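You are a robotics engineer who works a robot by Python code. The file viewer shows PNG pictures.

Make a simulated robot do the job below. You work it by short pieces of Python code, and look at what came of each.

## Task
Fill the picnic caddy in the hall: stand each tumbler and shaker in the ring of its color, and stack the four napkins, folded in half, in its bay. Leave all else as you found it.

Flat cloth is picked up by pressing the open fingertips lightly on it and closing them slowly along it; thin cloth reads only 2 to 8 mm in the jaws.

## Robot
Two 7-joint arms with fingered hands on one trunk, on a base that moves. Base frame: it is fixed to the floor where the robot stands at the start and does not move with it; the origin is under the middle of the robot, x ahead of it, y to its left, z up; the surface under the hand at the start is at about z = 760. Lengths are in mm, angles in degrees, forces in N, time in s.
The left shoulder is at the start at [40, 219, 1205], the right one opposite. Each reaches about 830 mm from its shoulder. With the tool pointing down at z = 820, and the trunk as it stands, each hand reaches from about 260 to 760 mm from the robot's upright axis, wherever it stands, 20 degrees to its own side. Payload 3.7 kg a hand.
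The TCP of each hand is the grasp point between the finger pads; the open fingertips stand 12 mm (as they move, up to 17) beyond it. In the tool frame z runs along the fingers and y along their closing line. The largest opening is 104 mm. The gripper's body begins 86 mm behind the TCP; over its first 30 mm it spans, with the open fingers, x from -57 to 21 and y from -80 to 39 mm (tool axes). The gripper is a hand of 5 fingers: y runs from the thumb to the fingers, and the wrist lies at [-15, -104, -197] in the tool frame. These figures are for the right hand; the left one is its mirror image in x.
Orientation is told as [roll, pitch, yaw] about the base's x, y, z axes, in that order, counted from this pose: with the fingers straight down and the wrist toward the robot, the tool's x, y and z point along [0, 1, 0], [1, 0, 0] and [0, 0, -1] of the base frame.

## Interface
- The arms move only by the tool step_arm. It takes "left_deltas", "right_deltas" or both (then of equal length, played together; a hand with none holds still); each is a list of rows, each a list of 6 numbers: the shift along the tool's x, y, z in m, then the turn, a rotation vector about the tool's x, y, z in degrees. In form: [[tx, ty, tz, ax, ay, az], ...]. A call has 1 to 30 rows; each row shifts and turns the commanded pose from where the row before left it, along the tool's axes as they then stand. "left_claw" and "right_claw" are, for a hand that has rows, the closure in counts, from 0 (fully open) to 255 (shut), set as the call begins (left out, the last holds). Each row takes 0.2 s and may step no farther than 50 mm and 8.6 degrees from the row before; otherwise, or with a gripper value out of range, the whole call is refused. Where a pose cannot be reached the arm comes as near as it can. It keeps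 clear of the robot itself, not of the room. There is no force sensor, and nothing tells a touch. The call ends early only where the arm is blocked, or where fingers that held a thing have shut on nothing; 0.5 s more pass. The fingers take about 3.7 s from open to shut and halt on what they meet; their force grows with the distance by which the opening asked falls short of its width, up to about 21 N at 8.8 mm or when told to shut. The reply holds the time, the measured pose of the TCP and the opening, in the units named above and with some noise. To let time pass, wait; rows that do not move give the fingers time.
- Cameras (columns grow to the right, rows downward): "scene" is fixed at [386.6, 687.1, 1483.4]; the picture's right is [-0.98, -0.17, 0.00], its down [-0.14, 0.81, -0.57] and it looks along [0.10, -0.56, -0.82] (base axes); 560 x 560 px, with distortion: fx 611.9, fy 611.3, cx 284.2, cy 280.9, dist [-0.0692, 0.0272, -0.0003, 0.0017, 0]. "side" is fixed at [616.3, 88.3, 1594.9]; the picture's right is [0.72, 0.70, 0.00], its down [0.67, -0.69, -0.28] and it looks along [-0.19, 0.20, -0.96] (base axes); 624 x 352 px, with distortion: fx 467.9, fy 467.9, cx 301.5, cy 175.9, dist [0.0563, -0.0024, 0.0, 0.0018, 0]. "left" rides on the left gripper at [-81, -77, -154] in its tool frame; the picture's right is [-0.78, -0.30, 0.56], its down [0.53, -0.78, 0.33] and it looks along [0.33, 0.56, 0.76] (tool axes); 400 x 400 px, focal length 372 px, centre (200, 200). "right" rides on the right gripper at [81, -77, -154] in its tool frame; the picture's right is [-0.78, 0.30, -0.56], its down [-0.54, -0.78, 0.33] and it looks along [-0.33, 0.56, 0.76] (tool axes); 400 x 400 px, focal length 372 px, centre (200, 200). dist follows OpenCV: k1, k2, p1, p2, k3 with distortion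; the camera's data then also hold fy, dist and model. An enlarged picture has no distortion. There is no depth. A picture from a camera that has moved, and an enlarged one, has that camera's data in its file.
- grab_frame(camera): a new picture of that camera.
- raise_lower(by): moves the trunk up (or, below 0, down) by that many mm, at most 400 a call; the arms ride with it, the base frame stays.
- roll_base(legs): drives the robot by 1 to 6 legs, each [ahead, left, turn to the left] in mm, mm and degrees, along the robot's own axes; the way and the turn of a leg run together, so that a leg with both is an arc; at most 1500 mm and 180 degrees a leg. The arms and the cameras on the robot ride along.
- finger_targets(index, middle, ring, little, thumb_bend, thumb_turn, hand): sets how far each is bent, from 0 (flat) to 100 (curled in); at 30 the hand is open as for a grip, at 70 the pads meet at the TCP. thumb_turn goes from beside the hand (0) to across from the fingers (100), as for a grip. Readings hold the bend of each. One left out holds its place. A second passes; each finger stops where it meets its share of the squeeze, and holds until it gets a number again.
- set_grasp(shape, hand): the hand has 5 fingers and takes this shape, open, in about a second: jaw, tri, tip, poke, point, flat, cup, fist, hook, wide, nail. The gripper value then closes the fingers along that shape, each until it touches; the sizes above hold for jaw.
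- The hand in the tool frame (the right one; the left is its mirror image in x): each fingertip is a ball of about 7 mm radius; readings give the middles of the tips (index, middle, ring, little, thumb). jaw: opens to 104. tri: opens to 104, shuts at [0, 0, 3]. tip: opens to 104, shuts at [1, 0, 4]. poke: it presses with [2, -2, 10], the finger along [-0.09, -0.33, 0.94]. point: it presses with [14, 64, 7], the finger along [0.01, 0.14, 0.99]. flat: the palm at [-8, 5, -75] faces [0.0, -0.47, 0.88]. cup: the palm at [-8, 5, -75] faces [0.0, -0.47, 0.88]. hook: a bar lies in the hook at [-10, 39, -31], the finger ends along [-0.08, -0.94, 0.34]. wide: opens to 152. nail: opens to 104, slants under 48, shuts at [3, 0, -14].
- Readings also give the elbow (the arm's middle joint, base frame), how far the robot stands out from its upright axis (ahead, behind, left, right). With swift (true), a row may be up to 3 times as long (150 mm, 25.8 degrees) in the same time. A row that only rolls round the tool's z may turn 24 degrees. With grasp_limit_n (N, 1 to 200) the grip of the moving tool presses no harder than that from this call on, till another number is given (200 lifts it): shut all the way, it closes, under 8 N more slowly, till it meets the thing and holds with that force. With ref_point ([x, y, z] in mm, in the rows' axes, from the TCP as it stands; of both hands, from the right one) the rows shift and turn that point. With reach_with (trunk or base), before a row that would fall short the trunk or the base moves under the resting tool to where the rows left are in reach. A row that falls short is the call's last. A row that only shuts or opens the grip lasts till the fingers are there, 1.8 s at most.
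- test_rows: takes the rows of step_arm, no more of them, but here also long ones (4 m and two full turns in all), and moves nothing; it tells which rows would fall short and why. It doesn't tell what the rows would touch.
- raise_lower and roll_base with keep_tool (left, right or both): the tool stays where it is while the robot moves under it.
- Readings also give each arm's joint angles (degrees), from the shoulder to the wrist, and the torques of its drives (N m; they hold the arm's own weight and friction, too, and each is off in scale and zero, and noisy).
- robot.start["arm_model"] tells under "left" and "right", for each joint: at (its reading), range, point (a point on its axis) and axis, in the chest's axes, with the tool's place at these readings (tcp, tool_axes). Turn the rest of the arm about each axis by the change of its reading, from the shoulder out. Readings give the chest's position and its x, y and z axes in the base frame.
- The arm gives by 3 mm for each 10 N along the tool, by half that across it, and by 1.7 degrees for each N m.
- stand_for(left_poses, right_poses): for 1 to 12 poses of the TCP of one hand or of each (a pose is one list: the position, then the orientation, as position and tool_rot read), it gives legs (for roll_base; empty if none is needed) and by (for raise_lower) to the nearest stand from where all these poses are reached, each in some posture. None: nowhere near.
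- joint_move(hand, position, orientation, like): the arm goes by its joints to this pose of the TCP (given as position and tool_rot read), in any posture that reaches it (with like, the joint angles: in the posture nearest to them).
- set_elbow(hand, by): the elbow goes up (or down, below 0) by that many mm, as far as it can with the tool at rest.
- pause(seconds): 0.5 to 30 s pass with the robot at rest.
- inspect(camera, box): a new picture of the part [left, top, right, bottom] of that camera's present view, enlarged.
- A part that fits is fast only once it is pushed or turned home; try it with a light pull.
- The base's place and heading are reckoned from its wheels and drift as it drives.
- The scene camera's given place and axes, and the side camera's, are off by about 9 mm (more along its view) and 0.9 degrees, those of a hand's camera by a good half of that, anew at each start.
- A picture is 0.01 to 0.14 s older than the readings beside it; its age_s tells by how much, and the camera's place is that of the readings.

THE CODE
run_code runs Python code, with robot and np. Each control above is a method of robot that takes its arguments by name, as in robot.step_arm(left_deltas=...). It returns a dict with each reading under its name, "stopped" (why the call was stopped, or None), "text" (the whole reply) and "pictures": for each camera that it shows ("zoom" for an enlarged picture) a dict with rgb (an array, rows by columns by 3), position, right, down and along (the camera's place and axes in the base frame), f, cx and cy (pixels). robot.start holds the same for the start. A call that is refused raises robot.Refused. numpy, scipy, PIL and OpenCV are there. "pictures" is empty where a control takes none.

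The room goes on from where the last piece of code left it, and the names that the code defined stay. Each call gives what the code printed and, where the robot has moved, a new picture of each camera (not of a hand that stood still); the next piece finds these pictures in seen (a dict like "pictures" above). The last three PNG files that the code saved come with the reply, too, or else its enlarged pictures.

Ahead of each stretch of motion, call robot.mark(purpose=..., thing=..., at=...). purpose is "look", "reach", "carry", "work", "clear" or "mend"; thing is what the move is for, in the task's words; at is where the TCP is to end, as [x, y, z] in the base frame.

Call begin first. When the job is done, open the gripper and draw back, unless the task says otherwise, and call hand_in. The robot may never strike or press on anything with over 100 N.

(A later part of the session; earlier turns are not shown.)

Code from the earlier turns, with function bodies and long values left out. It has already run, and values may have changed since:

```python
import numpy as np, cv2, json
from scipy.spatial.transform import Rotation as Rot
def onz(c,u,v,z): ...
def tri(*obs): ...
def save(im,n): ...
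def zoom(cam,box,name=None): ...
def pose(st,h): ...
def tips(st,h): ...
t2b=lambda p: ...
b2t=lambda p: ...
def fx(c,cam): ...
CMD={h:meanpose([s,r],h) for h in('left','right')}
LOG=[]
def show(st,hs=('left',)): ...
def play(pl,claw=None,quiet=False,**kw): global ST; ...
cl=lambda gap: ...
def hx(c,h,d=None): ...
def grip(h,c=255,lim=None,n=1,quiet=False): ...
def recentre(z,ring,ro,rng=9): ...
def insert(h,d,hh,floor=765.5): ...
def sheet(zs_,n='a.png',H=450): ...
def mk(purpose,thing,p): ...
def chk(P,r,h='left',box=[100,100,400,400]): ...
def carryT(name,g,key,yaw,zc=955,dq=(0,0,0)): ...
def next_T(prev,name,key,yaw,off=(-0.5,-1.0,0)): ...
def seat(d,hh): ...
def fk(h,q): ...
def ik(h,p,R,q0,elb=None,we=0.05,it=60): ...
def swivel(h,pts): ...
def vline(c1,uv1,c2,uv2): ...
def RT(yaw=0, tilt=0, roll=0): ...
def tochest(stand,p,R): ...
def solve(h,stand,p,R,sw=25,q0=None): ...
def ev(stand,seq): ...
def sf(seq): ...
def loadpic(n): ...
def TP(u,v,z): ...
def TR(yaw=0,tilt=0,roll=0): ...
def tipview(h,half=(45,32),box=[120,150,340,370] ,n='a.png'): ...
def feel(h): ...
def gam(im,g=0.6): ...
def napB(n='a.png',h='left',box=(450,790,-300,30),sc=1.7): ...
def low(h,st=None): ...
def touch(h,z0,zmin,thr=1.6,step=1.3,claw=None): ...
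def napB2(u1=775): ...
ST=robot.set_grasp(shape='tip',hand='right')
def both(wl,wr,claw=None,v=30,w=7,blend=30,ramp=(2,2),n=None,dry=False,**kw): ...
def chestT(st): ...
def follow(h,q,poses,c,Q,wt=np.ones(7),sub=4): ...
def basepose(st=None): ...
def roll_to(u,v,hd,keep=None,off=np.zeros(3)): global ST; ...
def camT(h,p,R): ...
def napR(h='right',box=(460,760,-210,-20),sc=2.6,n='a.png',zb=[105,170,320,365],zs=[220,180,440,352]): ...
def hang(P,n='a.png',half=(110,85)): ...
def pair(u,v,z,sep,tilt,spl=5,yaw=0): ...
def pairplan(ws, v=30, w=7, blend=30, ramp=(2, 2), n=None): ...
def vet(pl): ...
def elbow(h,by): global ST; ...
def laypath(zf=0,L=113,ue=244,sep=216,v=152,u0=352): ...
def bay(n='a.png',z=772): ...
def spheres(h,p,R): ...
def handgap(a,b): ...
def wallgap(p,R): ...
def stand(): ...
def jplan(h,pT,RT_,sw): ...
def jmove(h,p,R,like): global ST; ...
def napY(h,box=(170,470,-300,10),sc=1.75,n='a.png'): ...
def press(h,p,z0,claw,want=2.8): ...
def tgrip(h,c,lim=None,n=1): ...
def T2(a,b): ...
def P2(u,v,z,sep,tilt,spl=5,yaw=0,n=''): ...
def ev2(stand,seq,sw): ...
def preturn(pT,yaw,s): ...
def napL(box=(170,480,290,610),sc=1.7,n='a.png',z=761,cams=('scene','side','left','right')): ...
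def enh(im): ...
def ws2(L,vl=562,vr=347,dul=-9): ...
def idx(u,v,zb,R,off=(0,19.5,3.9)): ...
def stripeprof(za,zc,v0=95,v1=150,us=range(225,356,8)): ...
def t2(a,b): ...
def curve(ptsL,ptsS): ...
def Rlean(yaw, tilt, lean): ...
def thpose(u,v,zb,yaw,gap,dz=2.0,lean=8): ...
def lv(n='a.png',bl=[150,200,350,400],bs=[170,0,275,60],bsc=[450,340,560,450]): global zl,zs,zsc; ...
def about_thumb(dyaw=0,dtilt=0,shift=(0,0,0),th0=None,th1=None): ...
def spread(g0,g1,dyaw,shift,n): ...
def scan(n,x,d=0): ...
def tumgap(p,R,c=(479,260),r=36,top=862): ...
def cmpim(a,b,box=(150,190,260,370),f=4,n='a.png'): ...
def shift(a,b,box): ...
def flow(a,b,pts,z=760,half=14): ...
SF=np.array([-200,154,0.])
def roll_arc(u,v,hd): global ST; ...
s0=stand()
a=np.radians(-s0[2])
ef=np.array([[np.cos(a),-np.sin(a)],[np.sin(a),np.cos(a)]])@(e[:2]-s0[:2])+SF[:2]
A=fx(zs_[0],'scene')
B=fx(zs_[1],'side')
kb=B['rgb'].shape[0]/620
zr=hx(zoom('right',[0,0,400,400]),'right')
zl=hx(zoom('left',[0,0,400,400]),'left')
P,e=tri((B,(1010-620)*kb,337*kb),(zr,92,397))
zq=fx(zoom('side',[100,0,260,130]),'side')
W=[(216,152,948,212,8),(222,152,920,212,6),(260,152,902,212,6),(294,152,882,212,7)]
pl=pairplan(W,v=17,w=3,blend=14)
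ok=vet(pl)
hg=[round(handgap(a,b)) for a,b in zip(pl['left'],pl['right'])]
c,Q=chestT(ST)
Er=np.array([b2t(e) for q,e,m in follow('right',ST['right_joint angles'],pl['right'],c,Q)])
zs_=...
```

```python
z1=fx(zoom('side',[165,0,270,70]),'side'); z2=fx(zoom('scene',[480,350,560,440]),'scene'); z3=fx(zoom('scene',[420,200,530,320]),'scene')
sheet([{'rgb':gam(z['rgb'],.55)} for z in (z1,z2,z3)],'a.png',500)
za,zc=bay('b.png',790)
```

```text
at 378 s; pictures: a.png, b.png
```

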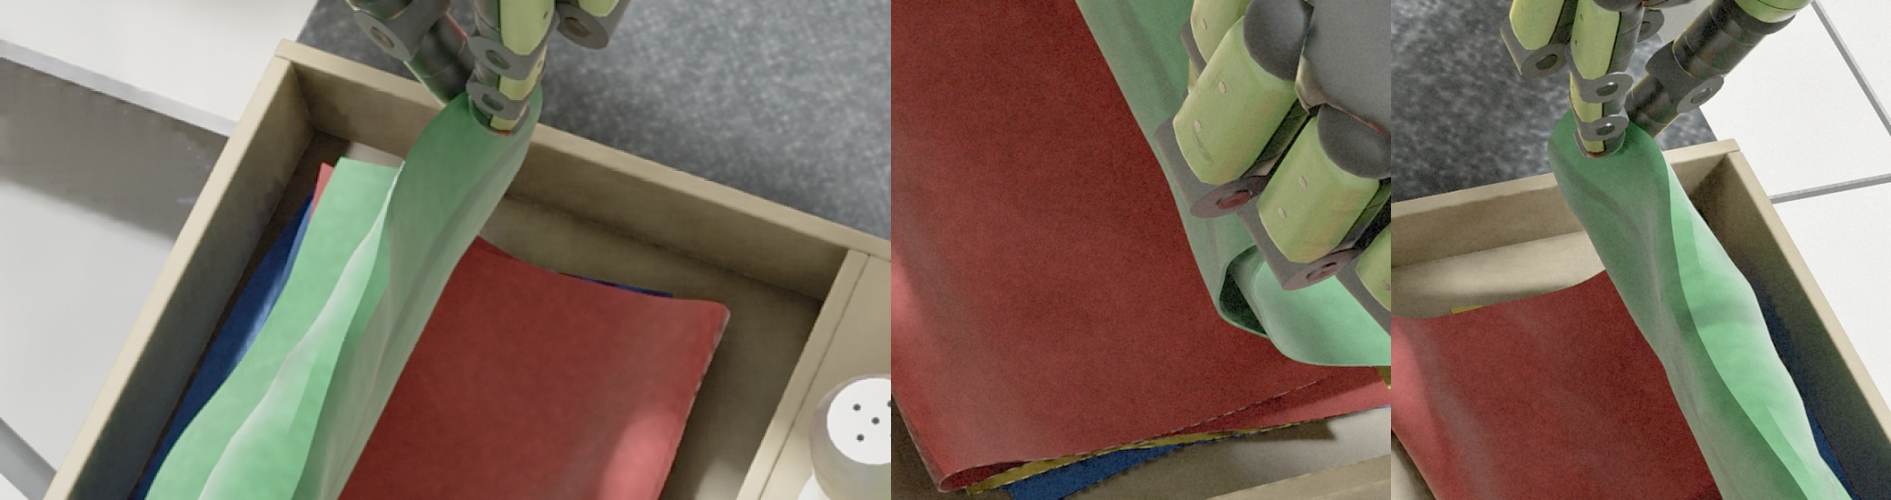

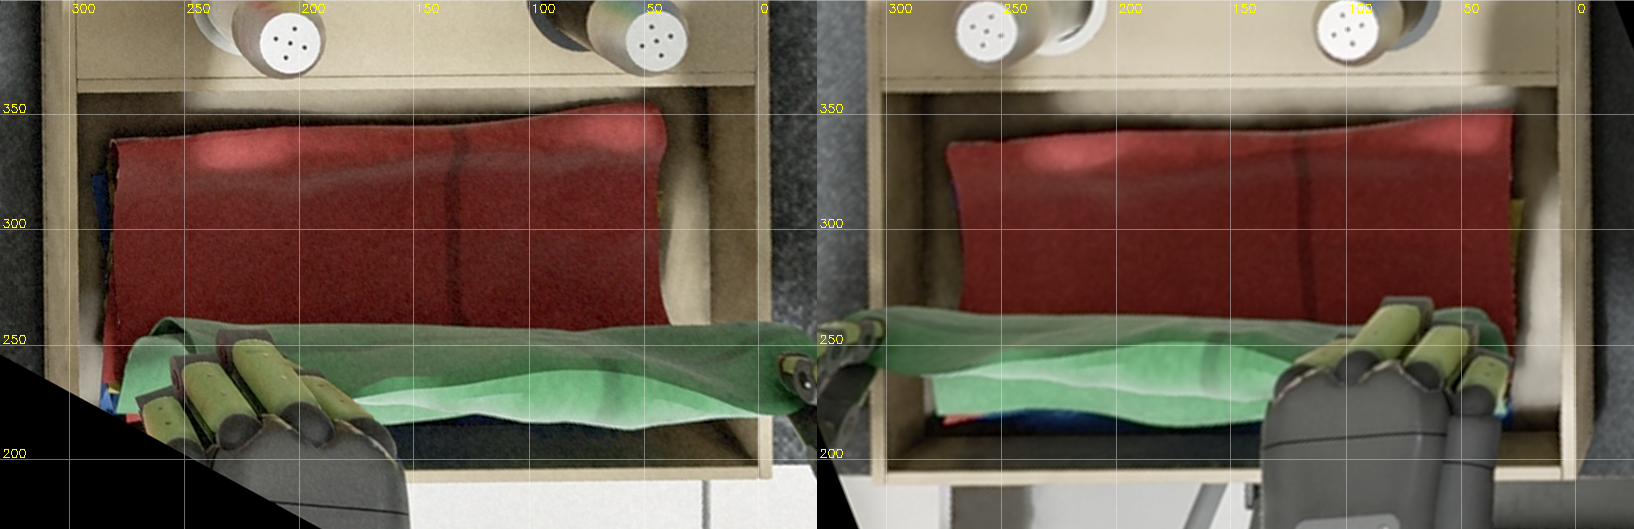

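```python
W=[(322,152,852,212,8),(337,152,824,212,10),(341,152,803,212,11)]
pl=pairplan(W,v=13,w=3,blend=14)
ok=vet(pl); hg=[round(handgap(a,b)) for a,b in zip(pl['left'],pl['right'])]; print(hg)
if ok and min(hg)>10:
    mk('carry','green napkin',TP(341,152,803))
    try: play(pl)
    except RuntimeError:
        for h in('left','right'): CMD[h]=pose(ST,h)
    for h in('left','right'): feel(h); print(b2t(tips(ST,h)[[0,4]]).round(1))
    zs_=hang(TP(290,150,800),half=(120,95)); za,zc=bay('b.png',790)
```

```text
left elbow v [439, 439, 438, 437, 436, 436, 435, 434, 434, 433] end [-44. 433. 917.] minz 917.0 margin 30 j4
right elbow v [-178, -177, -175, -173, -172, -171, -169, -168, -167, -166] end [ -22. -166.  936.] minz 936.0 margin 30 j4
sep [212.0, 212.0, 212.0, 212.0, 212.0, 212.0, 212.0, 212.0, 212.0, 212.0] cam 67.0
['every row is in reach']
[23, 23, 23, 24, 24, 24, 24, 25, 25, 25]
t=380.3 left T[341.1 258.5 803.2] rot[0.1, -10.8, 18.0] err[0.1 0.5 0.2] [0.  0.2 0. ] gap 6.1 elbT[-44. 434. 917.] stop=None
t=380.3 right T[341.   45.9 803. ] rot[-0.1, -11.0, 27.8] err[ 0.  -0.1  0. ] [-0.1 -0.  -0.2] gap 7.0 elbT[ -22. -168.  938.] stop=None
left cmd z 803.0 ez 0.2 [11.45, -0.96, 3.42, 5.64, -0.5, 0.84, -0.06] [[-3.8, -4.5, 1.8], [9.5, -3.1, -59.5], [-0.2, -17.9, 3.0]] [0.1, -10.8, 18.0] 6.1
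[[336.7 255.  800.6]
 [324.1 259.8 796.9]]
right cmd z 803.0 ez 0.0 [14.75, -0.22, 4.75, 4.52, -0.66, 0.72, 0.13] [[2.7, -4.1, 1.1], [-8.3, -2.0, -58.1], [0.2, -19.3, 1.4]] [-0.1, -11.0, 27.8] 7.0
[[337.   48.3 801.1]
 [322.4  44.5 797.9]]
at 380 s; pictures: scene, right, left, side, a.png, b.png
```

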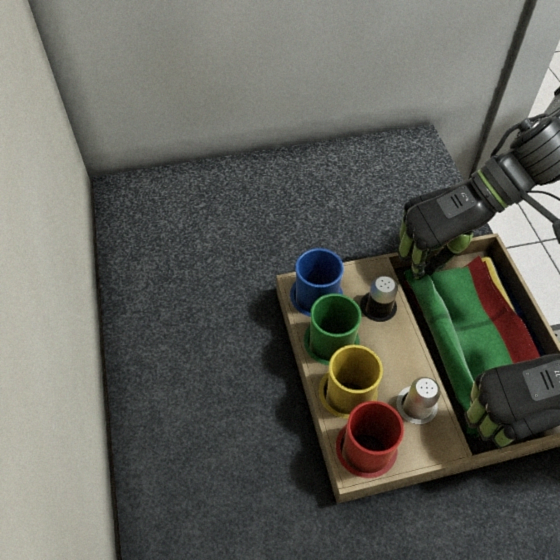

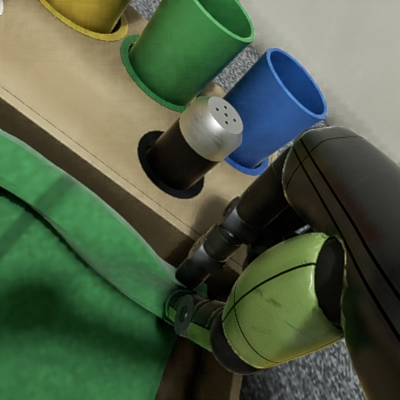

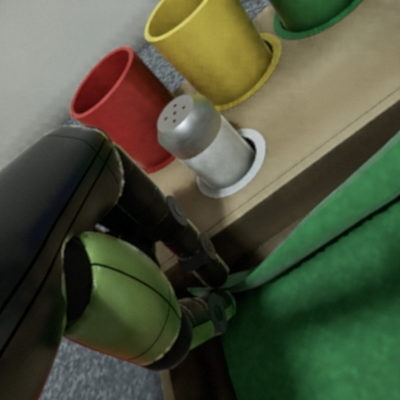

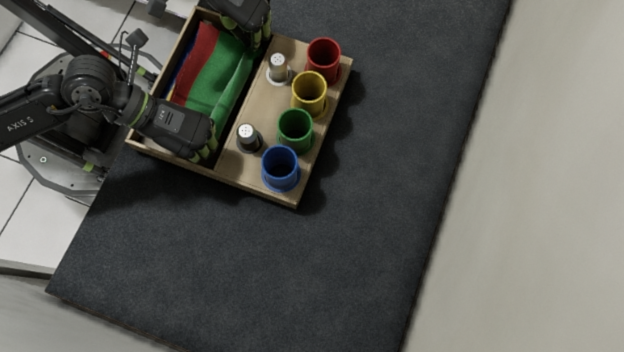

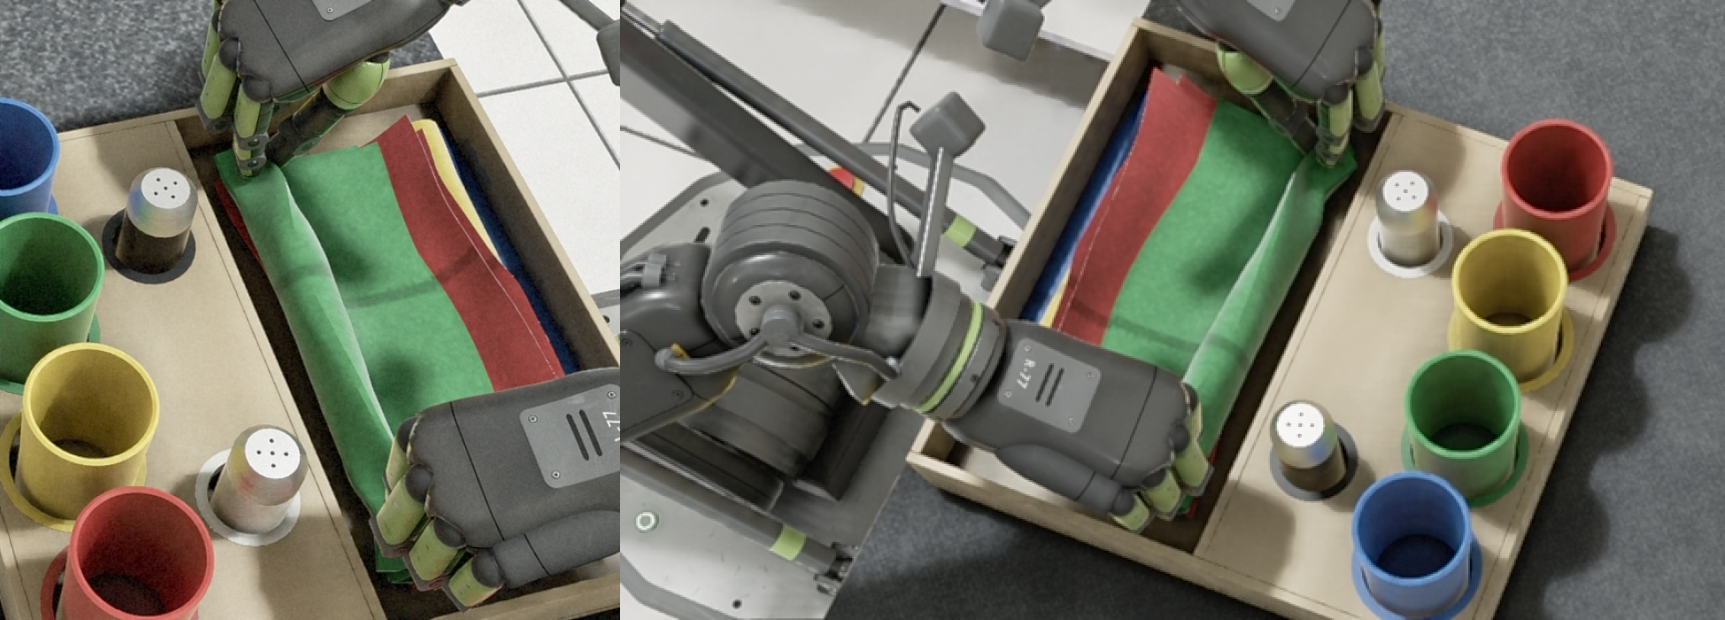

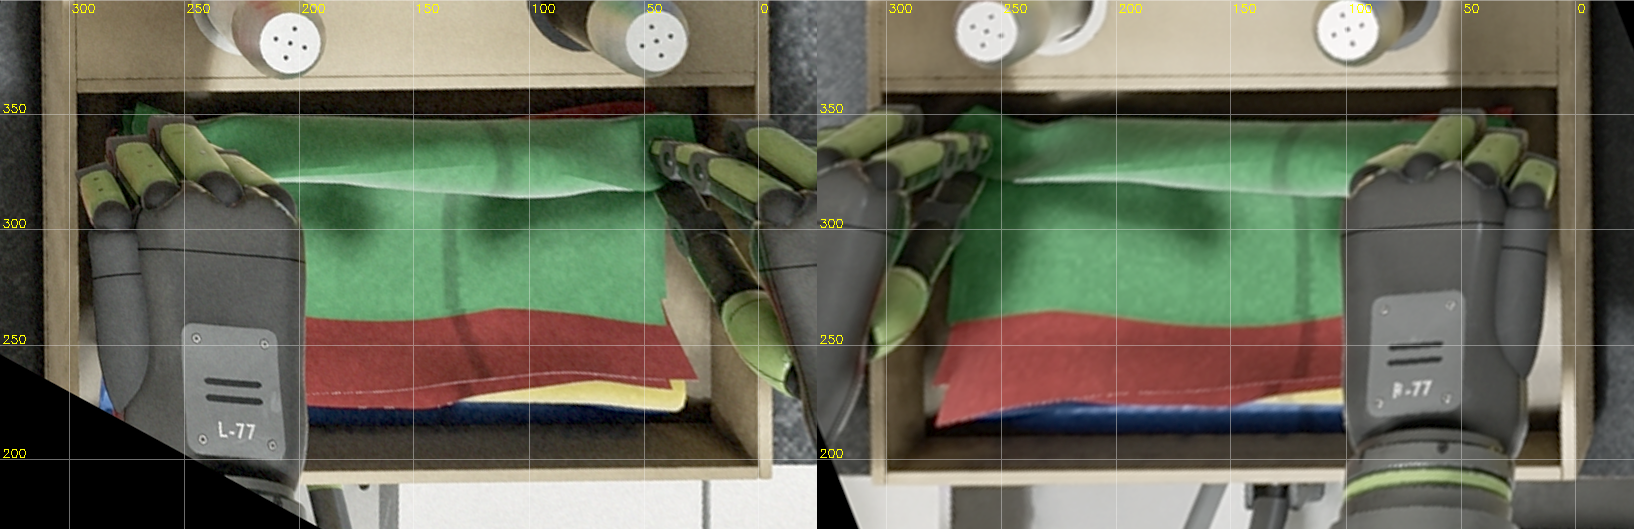

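```python
W=[(318,152,856,212,8),(272,152,918,212,6),(222,152,940,212,5),(217,152,926,212,5)]
pl=pairplan(W,v=20,w=3,blend=20)
ok=vet(pl); hg=[round(handgap(a,b)) for a,b in zip(pl['left'],pl['right'])]; print(hg)
if ok and min(hg)>10:
    mk('mend','green napkin',TP(217,152,926))
    try: play(pl)
    except RuntimeError:
        for h in('left','right'): CMD[h]=pose(ST,h)
    for h in('left','right'): feel(h); print(b2t(tips(ST,h)[[0,4]]).round(1))
    zs_=hang(TP(240,150,840),half=(120,95))
```

```text
left elbow v [434, 435, 436, 437, 438, 438, 438, 437, 438, 438, 440, 442] end [-51. 442. 916.] minz 916.0 margin 11 j4
right elbow v [-169, -172, -174, -176, -178, -180, -181, -181, -182, -183, -185, -187] end [ -22. -187.  944.] minz 938.0 margin 12 j4
sep [212.0, 212.0, 212.0, 212.0, 212.0, 212.0, 212.0, 212.0, 212.0, 212.0, 212.0, 212.0] cam 66.0
['every row is in reach']
[25, 24, 24, 24, 23, 23, 23, 23, 23, 22, 22, 22]
t=383.2 left T[217.2 258.1 925.7] rot[0.0, -4.9, 18.0] err[ 0.2  0.1 -0.3] [-0.   0.1  0. ] gap 6.1 elbT[-51. 442. 916.] stop=None
t=383.2 right T[217.5  46.1 926.5] rot[0.1, -5.0, 28.0] err[0.5 0.1 0.5] [0.1 0.  0. ] gap 7.0 elbT[ -25. -186.  945.] stop=None
left cmd z 926.0 ez -0.3 [8.49, -0.02, 3.1, 4.08, -0.47, 0.85, -0.07] [[-3.8, -4.5, 1.8], [9.5, -3.1, -59.5], [-0.2, -17.9, 3.0]] [0.0, -4.9, 18.0] 6.1
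[[212.6 254.7 923.5]
 [199.7 259.5 921.2]]
right cmd z 926.0 ez 0.5 [12.86, 0.33, 4.61, 3.03, -0.48, 0.5, 0.05] [[2.7, -4.1, 1.1], [-8.3, -2.0, -58.1], [0.2, -19.3, 1.4]] [0.1, -5.0, 28.0] 7.0
[[213.3  48.4 925.1]
 [198.4  44.6 923.4]]
at 384 s; pictures: scene, right, left, side, a.png
```

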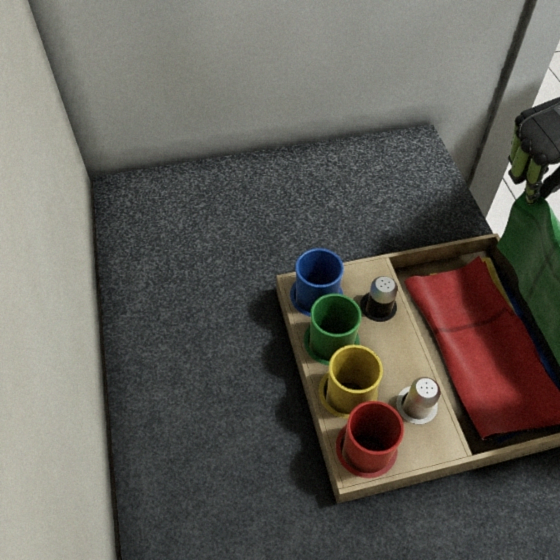

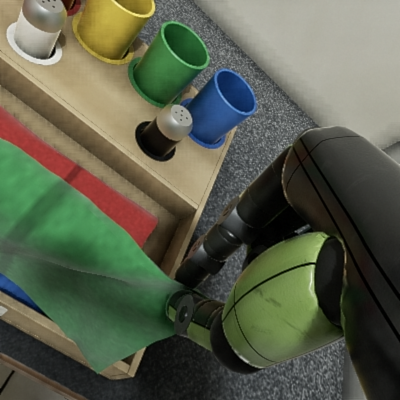

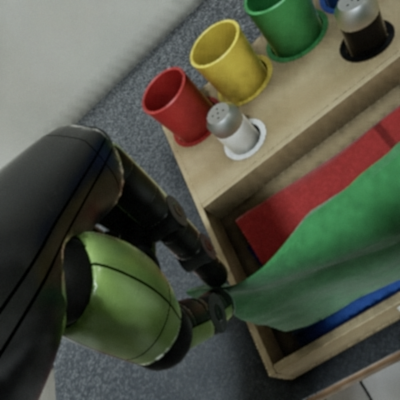

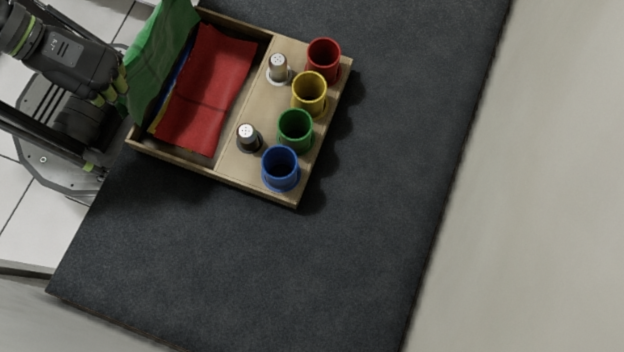

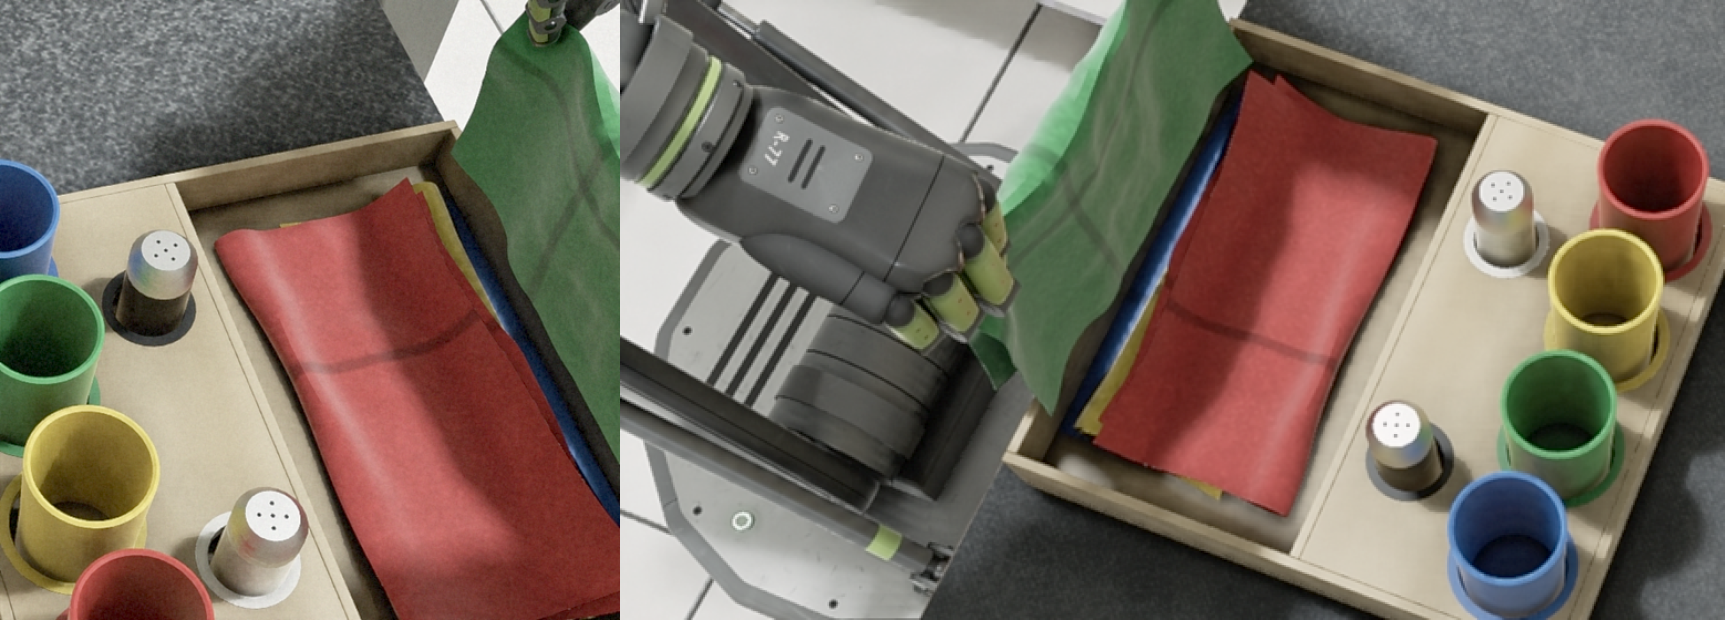

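```python
W=[(226,152,915,212,4),(259,152,900,212,3),(290,152,877,212,2),(306,152,846,212,0),(314,152,820,212,-2),(317,152,801,212,-4)]
pl=pairplan(W,v=12,w=3,blend=14)
ok=vet(pl); hg=[round(handgap(a,b)) for a,b in zip(pl['left'],pl['right'])]; print(hg)
if ok and min(hg)>10:
    mk('carry','green napkin',TP(317,152,801))
    try: play(pl)
    except RuntimeError:
        for h in('left','right'): CMD[h]=pose(ST,h)
    for h in('left','right'): feel(h); print(b2t(tips(ST,h)[[0,4]]).round(1))
    zs_=hang(TP(290,150,800),half=(120,95)); za,zc=bay('b.png',790)
```

```text
left elbow v [442, 442, 441, 439, 438, 437, 436, 434, 433, 431, 430, 428, 427, 425, 423, 422] end [-17. 422. 927.] minz 916.0 margin 12 j4
right elbow v [-186, -186, -184, -183, -181, -179, -177, -175, -173, -170, -168, -166, -163, -160, -158, -157] end [   4. -157.  947.] minz 943.0 margin 13 j4
sep [212.0, 212.0, 212.0, 212.0, 212.0, 212.0, 212.0, 212.0, 212.0, 212.0, 212.0, 212.0, 212.0, 212.0, 212.0, 212.0] cam 62.0
['every row is in reach']
[22, 22, 22, 22, 21, 21, 21, 21, 21, 20, 20, 20, 19, 19, 18, 18]
t=387.7 left T[316.9 258.4 800.9] rot[0.1, 4.0, 18.1] err[-0.1  0.4 -0.1] [0.1 0.  0.1] gap 6.1 elbT[-13. 431. 930.] stop=None
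t=387.7 right T[317.6  46.1 801.1] rot[0.0, 3.8, 27.9] err[0.6 0.1 0.1] [ 0.1 -0.2 -0.1] gap 7.0 elbT[   1. -155.  946.] stop=None
left cmd z 801.0 ez -0.1 [12.72, -0.28, 4.04, 5.19, -0.28, 0.57, -0.13] [[-3.8, -4.5, 1.8], [9.5, -3.1, -59.5], [-0.2, -17.9, 3.0]] [0.1, 4.0, 18.1] 6.1
[[311.9 255.  799.4]
 [298.9 259.8 799.2]]
right cmd z 801.0 ez 0.1 [16.02, -0.47, 4.84, 4.43, -0.39, 0.52, 0.09] [[2.7, -4.1, 1.1], [-8.3, -2.0, -58.1], [0.2, -19.3, 1.4]] [0.0, 3.8, 27.9] 7.0
[[313.2  48.4 800.3]
 [298.3  44.6 801. ]]
at 388 s; pictures: scene, right, left, side, a.png, b.png
```

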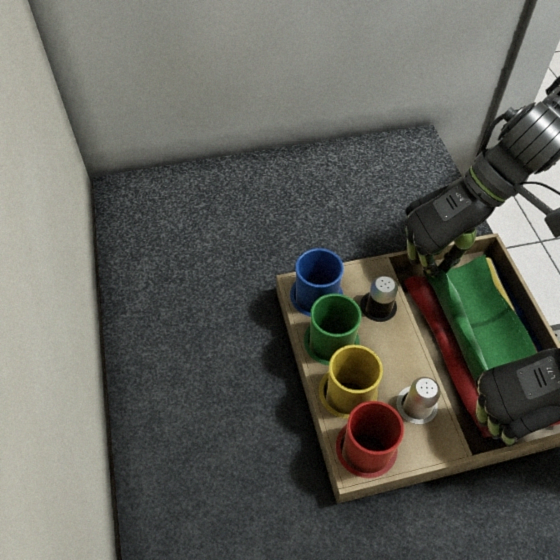

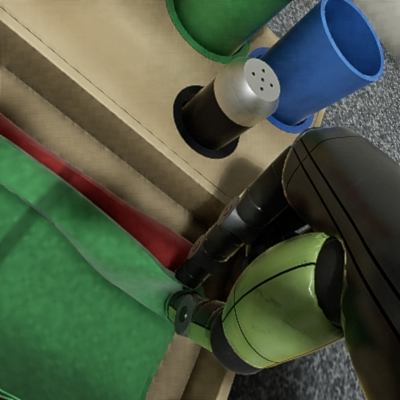

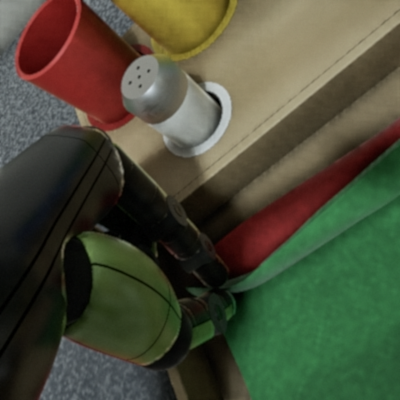

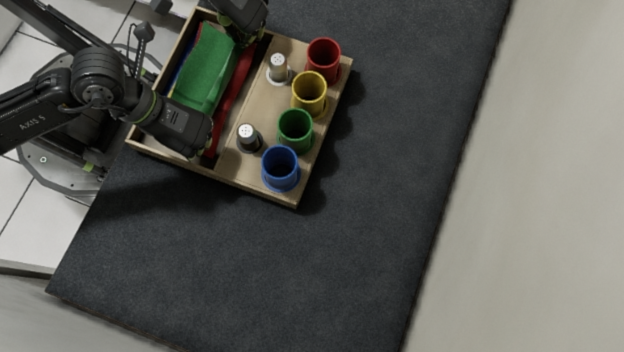

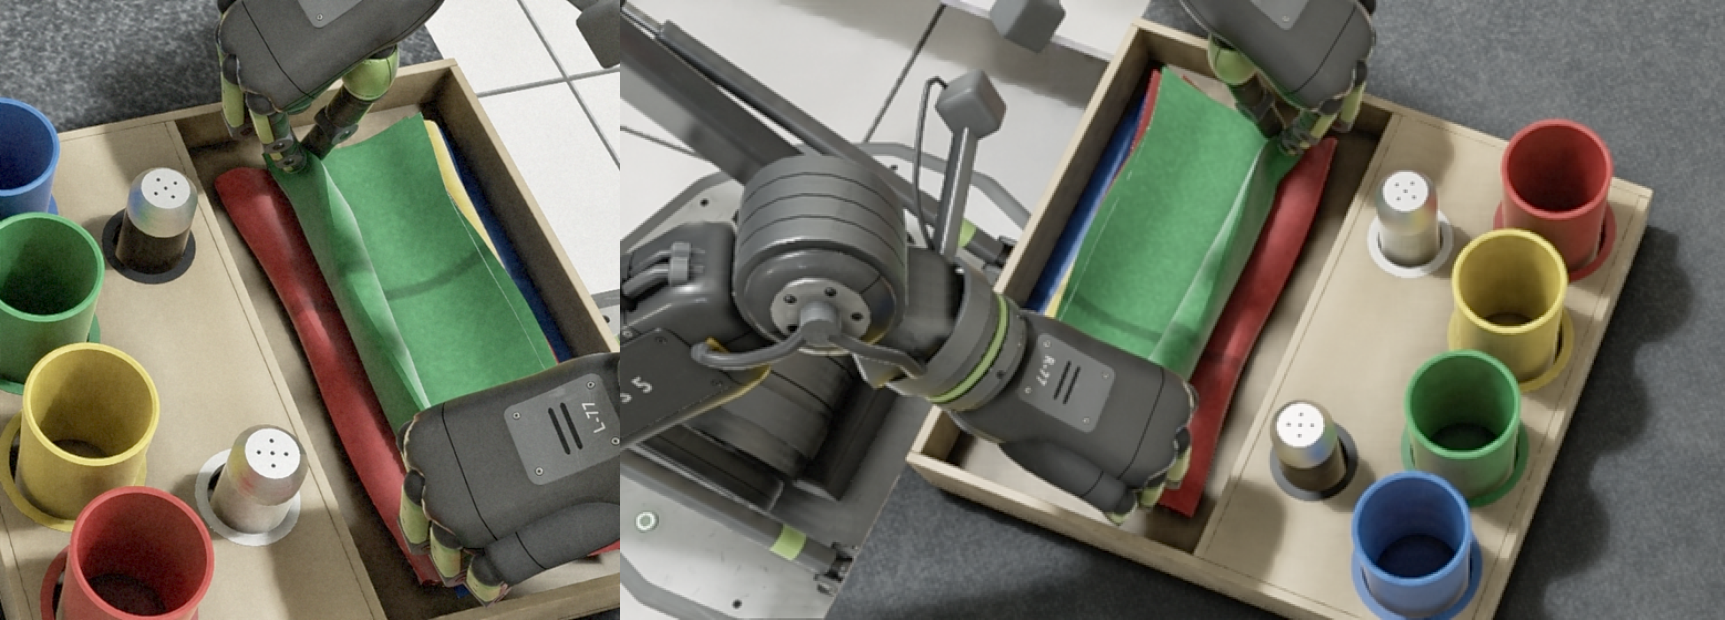

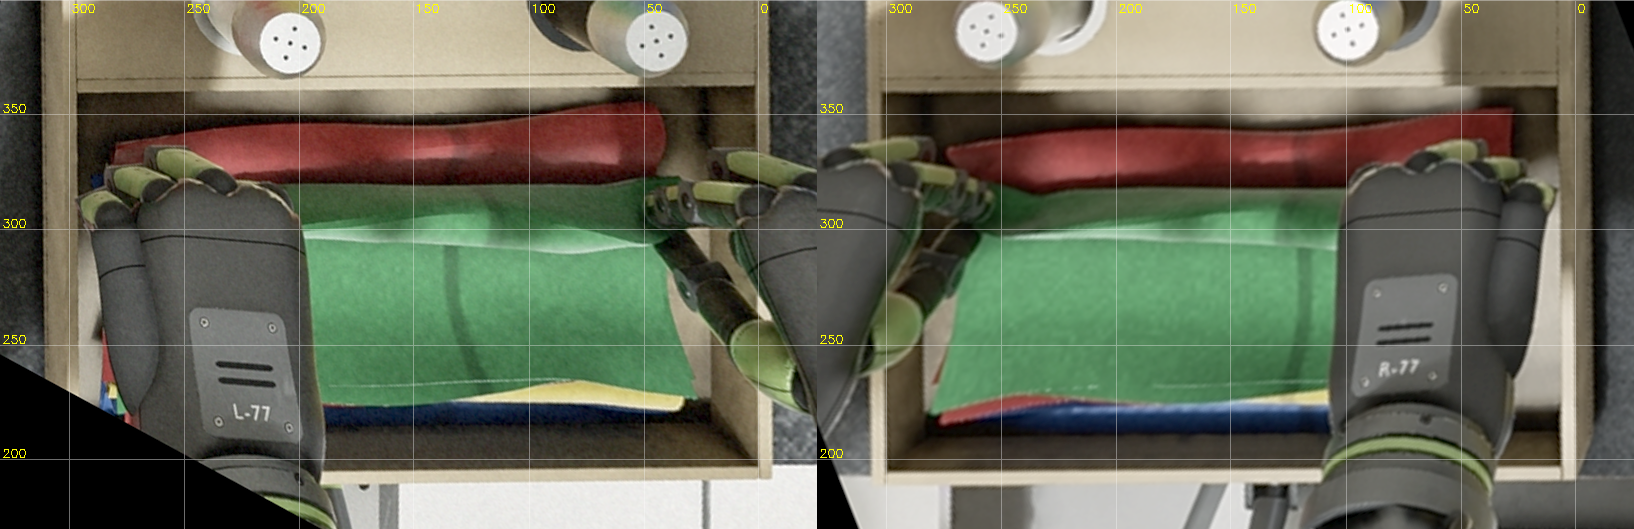

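```python
mk('clear','green napkin',TP(319,152,803))
pl=pairplan([(319,152,802,212,0)],v=1,w=1,n=5)
print(len(pl['left']))
try: play(pl,{'left':cl(30),'right':cl(30)},grasp_limit_n=200)
except RuntimeError:
    for h in('left','right'): CMD[h]=pose(ST,h)
for h in('left','right'): feel(h); print(b2t(tips(ST,h)[[0,4]]).round(1))
zs_=hang(TP(290,150,800),half=(120,95))
```

```text
6
t=389.2 left T[319.  257.5 803. ] rot[0.0, 0.1, 18.0] err[-0.  -0.5  1. ] [-0.   0.1  0. ] gap 27.3 elbT[-24. 435. 926.] stop=None
t=389.2 right T[318.7  45.9 802.3] rot[0.0, 0.1, 28.0] err[-0.3 -0.1  0.3] [-0.   0.1  0. ] gap 28.2 elbT[  -9. -159.  942.] stop=None
left cmd z 802.0 ez 1.0 [11.94, -0.37, 3.67, 4.98, -0.36, 0.71, -0.13] [[-0.2, 22.1, 3.7], [8.8, -4.5, -47.6], [-0.5, -22.6, 3.0]] [0.0, 0.1, 18.0] 27.3
[[341.  255.4 799.3]
 [296.4 259.  800. ]]
right cmd z 802.0 ez 0.3 [15.33, 0.12, 4.56, 4.47, -0.52, 0.7, 0.09] [[-0.1, 21.8, 3.8], [-8.3, -4.7, -46.5], [-0.2, -23.6, 3.8]] [0.0, 0.1, 28.0] 28.2
[[340.4  47.7 798.5]
 [295.2  43.7 798.5]]
at 389 s; pictures: scene, right, left, side, a.png
```

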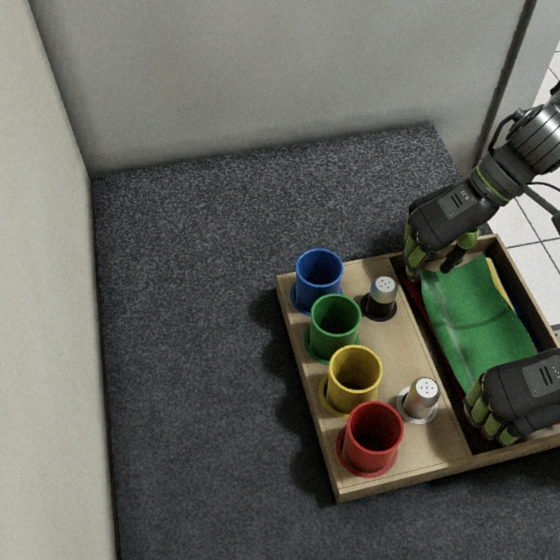

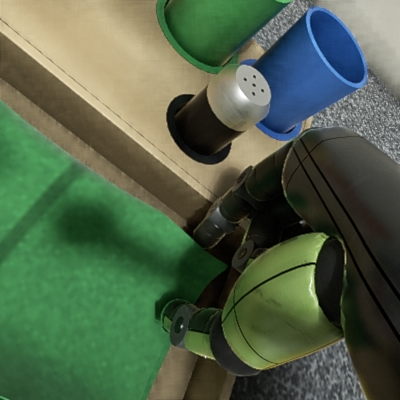

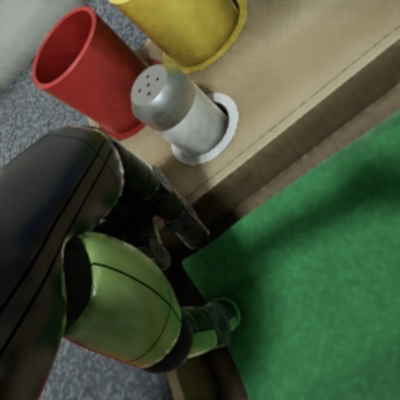

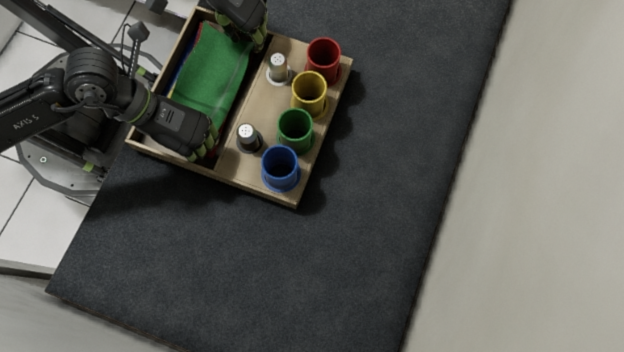

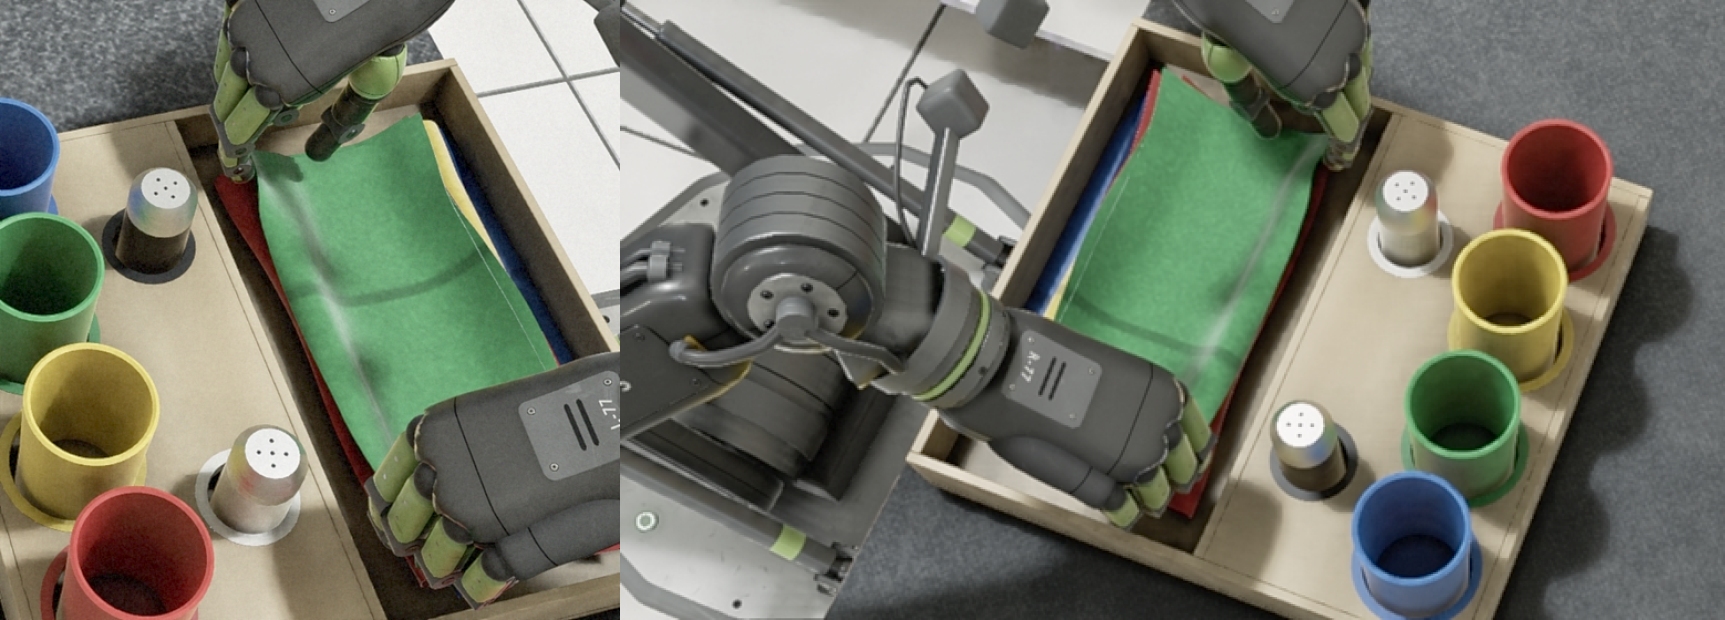

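```python
wl=[(TP(322,258,830),TR(-5,2)),(TP(305,275,890),TR(-5,6)),(TP(262,335,950),TR(-3,12))]
wr=[(TP(322,46,830),TR(5,2)),(TP(305,40,890),TR(5,6)),(TP(262,18,950),TR(4,12))]
pl=both(wl,wr,v=18,w=3,blend=25,dry=True)
ok=vet(pl); c,Q=chestT(ST); Er=np.array([b2t(e) for q,e,m in follow('right',ST['right_joint angles'],pl['right'],c,Q)]); El=np.array([b2t(e) for q,e,m in follow('left',ST['left_joint angles'],pl['left'],c,Q)])
print(Er[:,1].min(),El[:,1].max())
if ok and Er[:,1].min()>-212 and El[:,1].max()<520:
    mk('clear','green napkin',TP(262,335,950))
    try: play(pl,{'left':0,'right':0})
    except RuntimeError:
        for h in('left','right'): CMD[h]=pose(ST,h)
    zs_=hang(TP(290,150,800),half=(120,95)); za,zc=bay('b.png',790)
```

```text
left elbow v [435, 437, 440, 444, 449, 455, 462, 470, 479, 487, 496, 502, 505] end [-55. 505. 938.] minz 926.0 margin 12 j4
right elbow v [-160, -162, -164, -167, -171, -174, -178, -183, -188, -193, -198, -202, -203] end [ -19. -203.  953.] minz 941.0 margin 14 j4
sep [212.0, 212.8, 215.5, 220.2, 226.0, 233.3, 243.7, 256.9, 271.5, 286.2, 300.9, 312.3, 317.0] cam 64.0
['every row is in reach']
-203.00616933544399 505.12856803593513
t=392.2 left T[263.  335.5 950.5] rot[-0.2, -12.2, 20.0] err[1.  0.5 0.5] [-0.1 -0.3 -0. ] gap 103.9 elbT[-57. 503. 936.] stop=None
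t=392.2 right T[262.6  18.6 950.4] rot[-0.1, -12.0, 27.1] err[0.6 0.6 0.4] [-0.1 -0.   0.1] gap 98.6 elbT[ -20. -205.  958.] stop=None
at 392 s; pictures: scene, right, left, side, a.png, b.png
```

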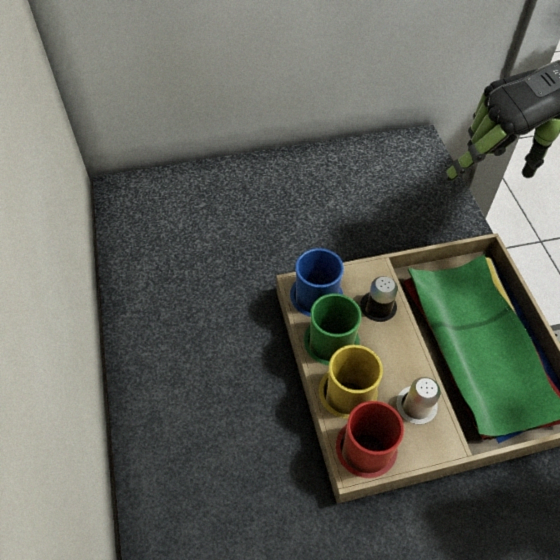

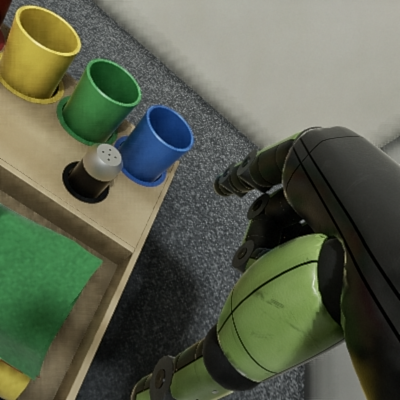

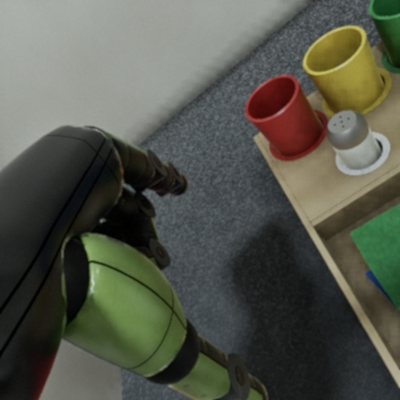

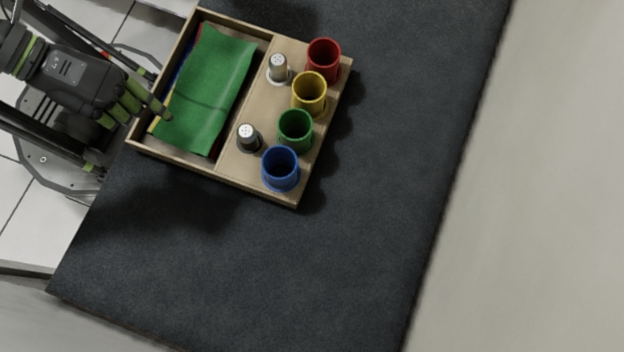

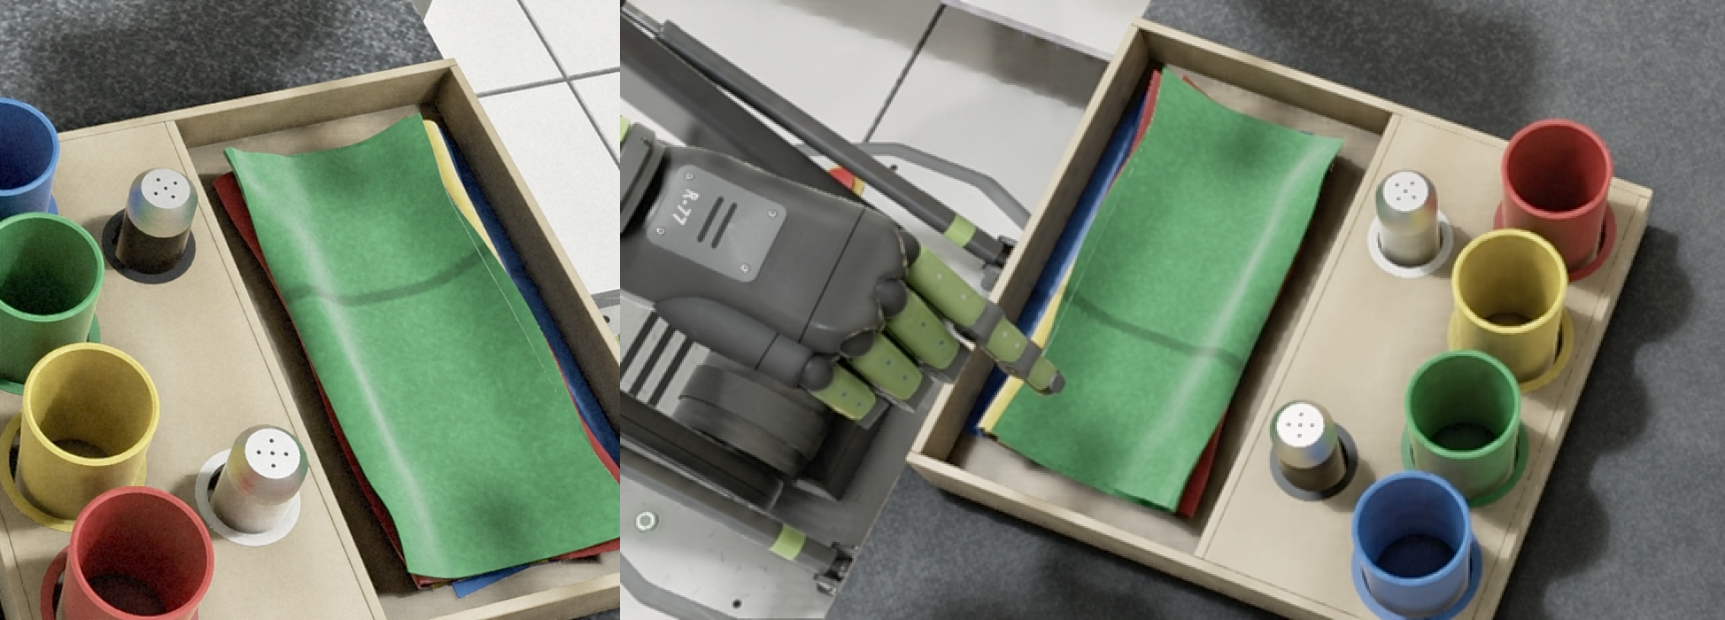

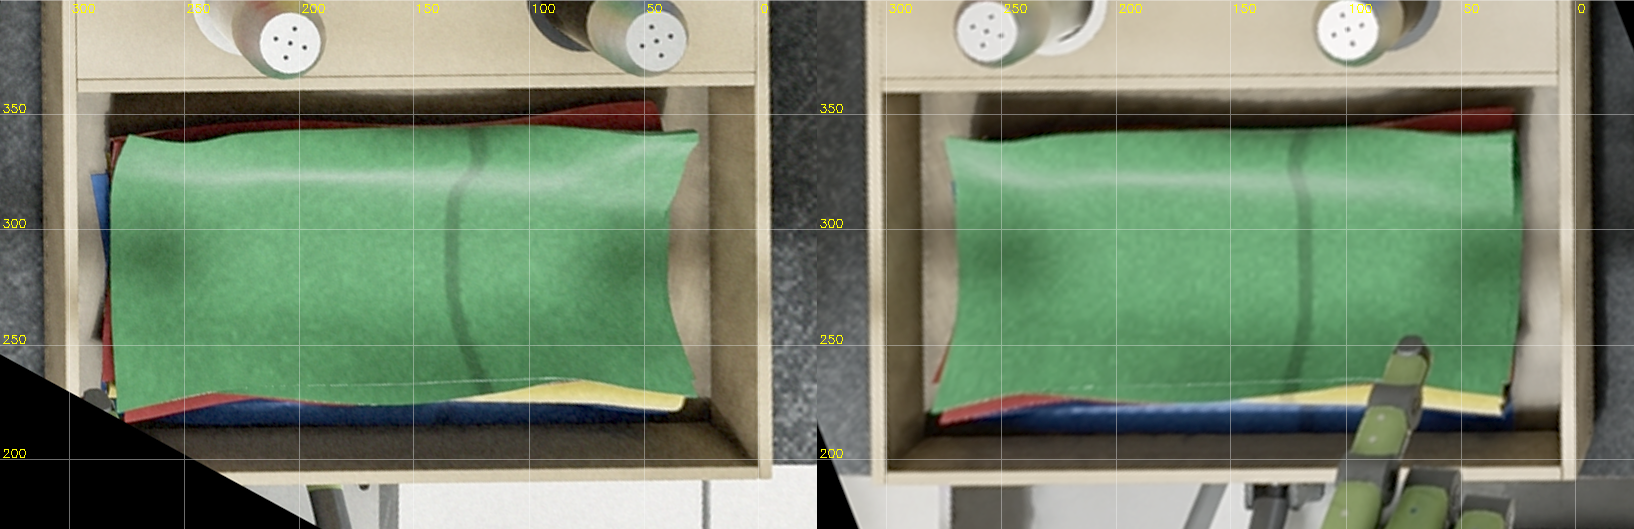

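```python
z1=fx(zoom('scene',[470,370,560,460]),'scene'); z2=fx(zoom('side',[180,8,270,60]),'side')
sheet([{'rgb':gam(z['rgb'],.6)} for z in (z1,z2)],'a.png',600)
z3=fx(zoom('side',[135,110,230,165]),'side'); z4=hx(zoom('right',[0,230,130,400]),'right'); z5=fx(zoom('scene',[400,240,510,320]),'scene')
sheet([{'rgb':gam(z['rgb'],.6)} for z in (z3,z4,z5)],'b.png',480)
z6=fx(zoom('scene',[270,235,470,505]),'scene'); z7=fx(zoom('side',[215,25,375,215]),'side')
sheet([{'rgb':gam(z['rgb'],.7)} for z in (z6,z7)],'c.png',640)
```

```text
at 392 s; pictures: a.png, b.png, c.png
```

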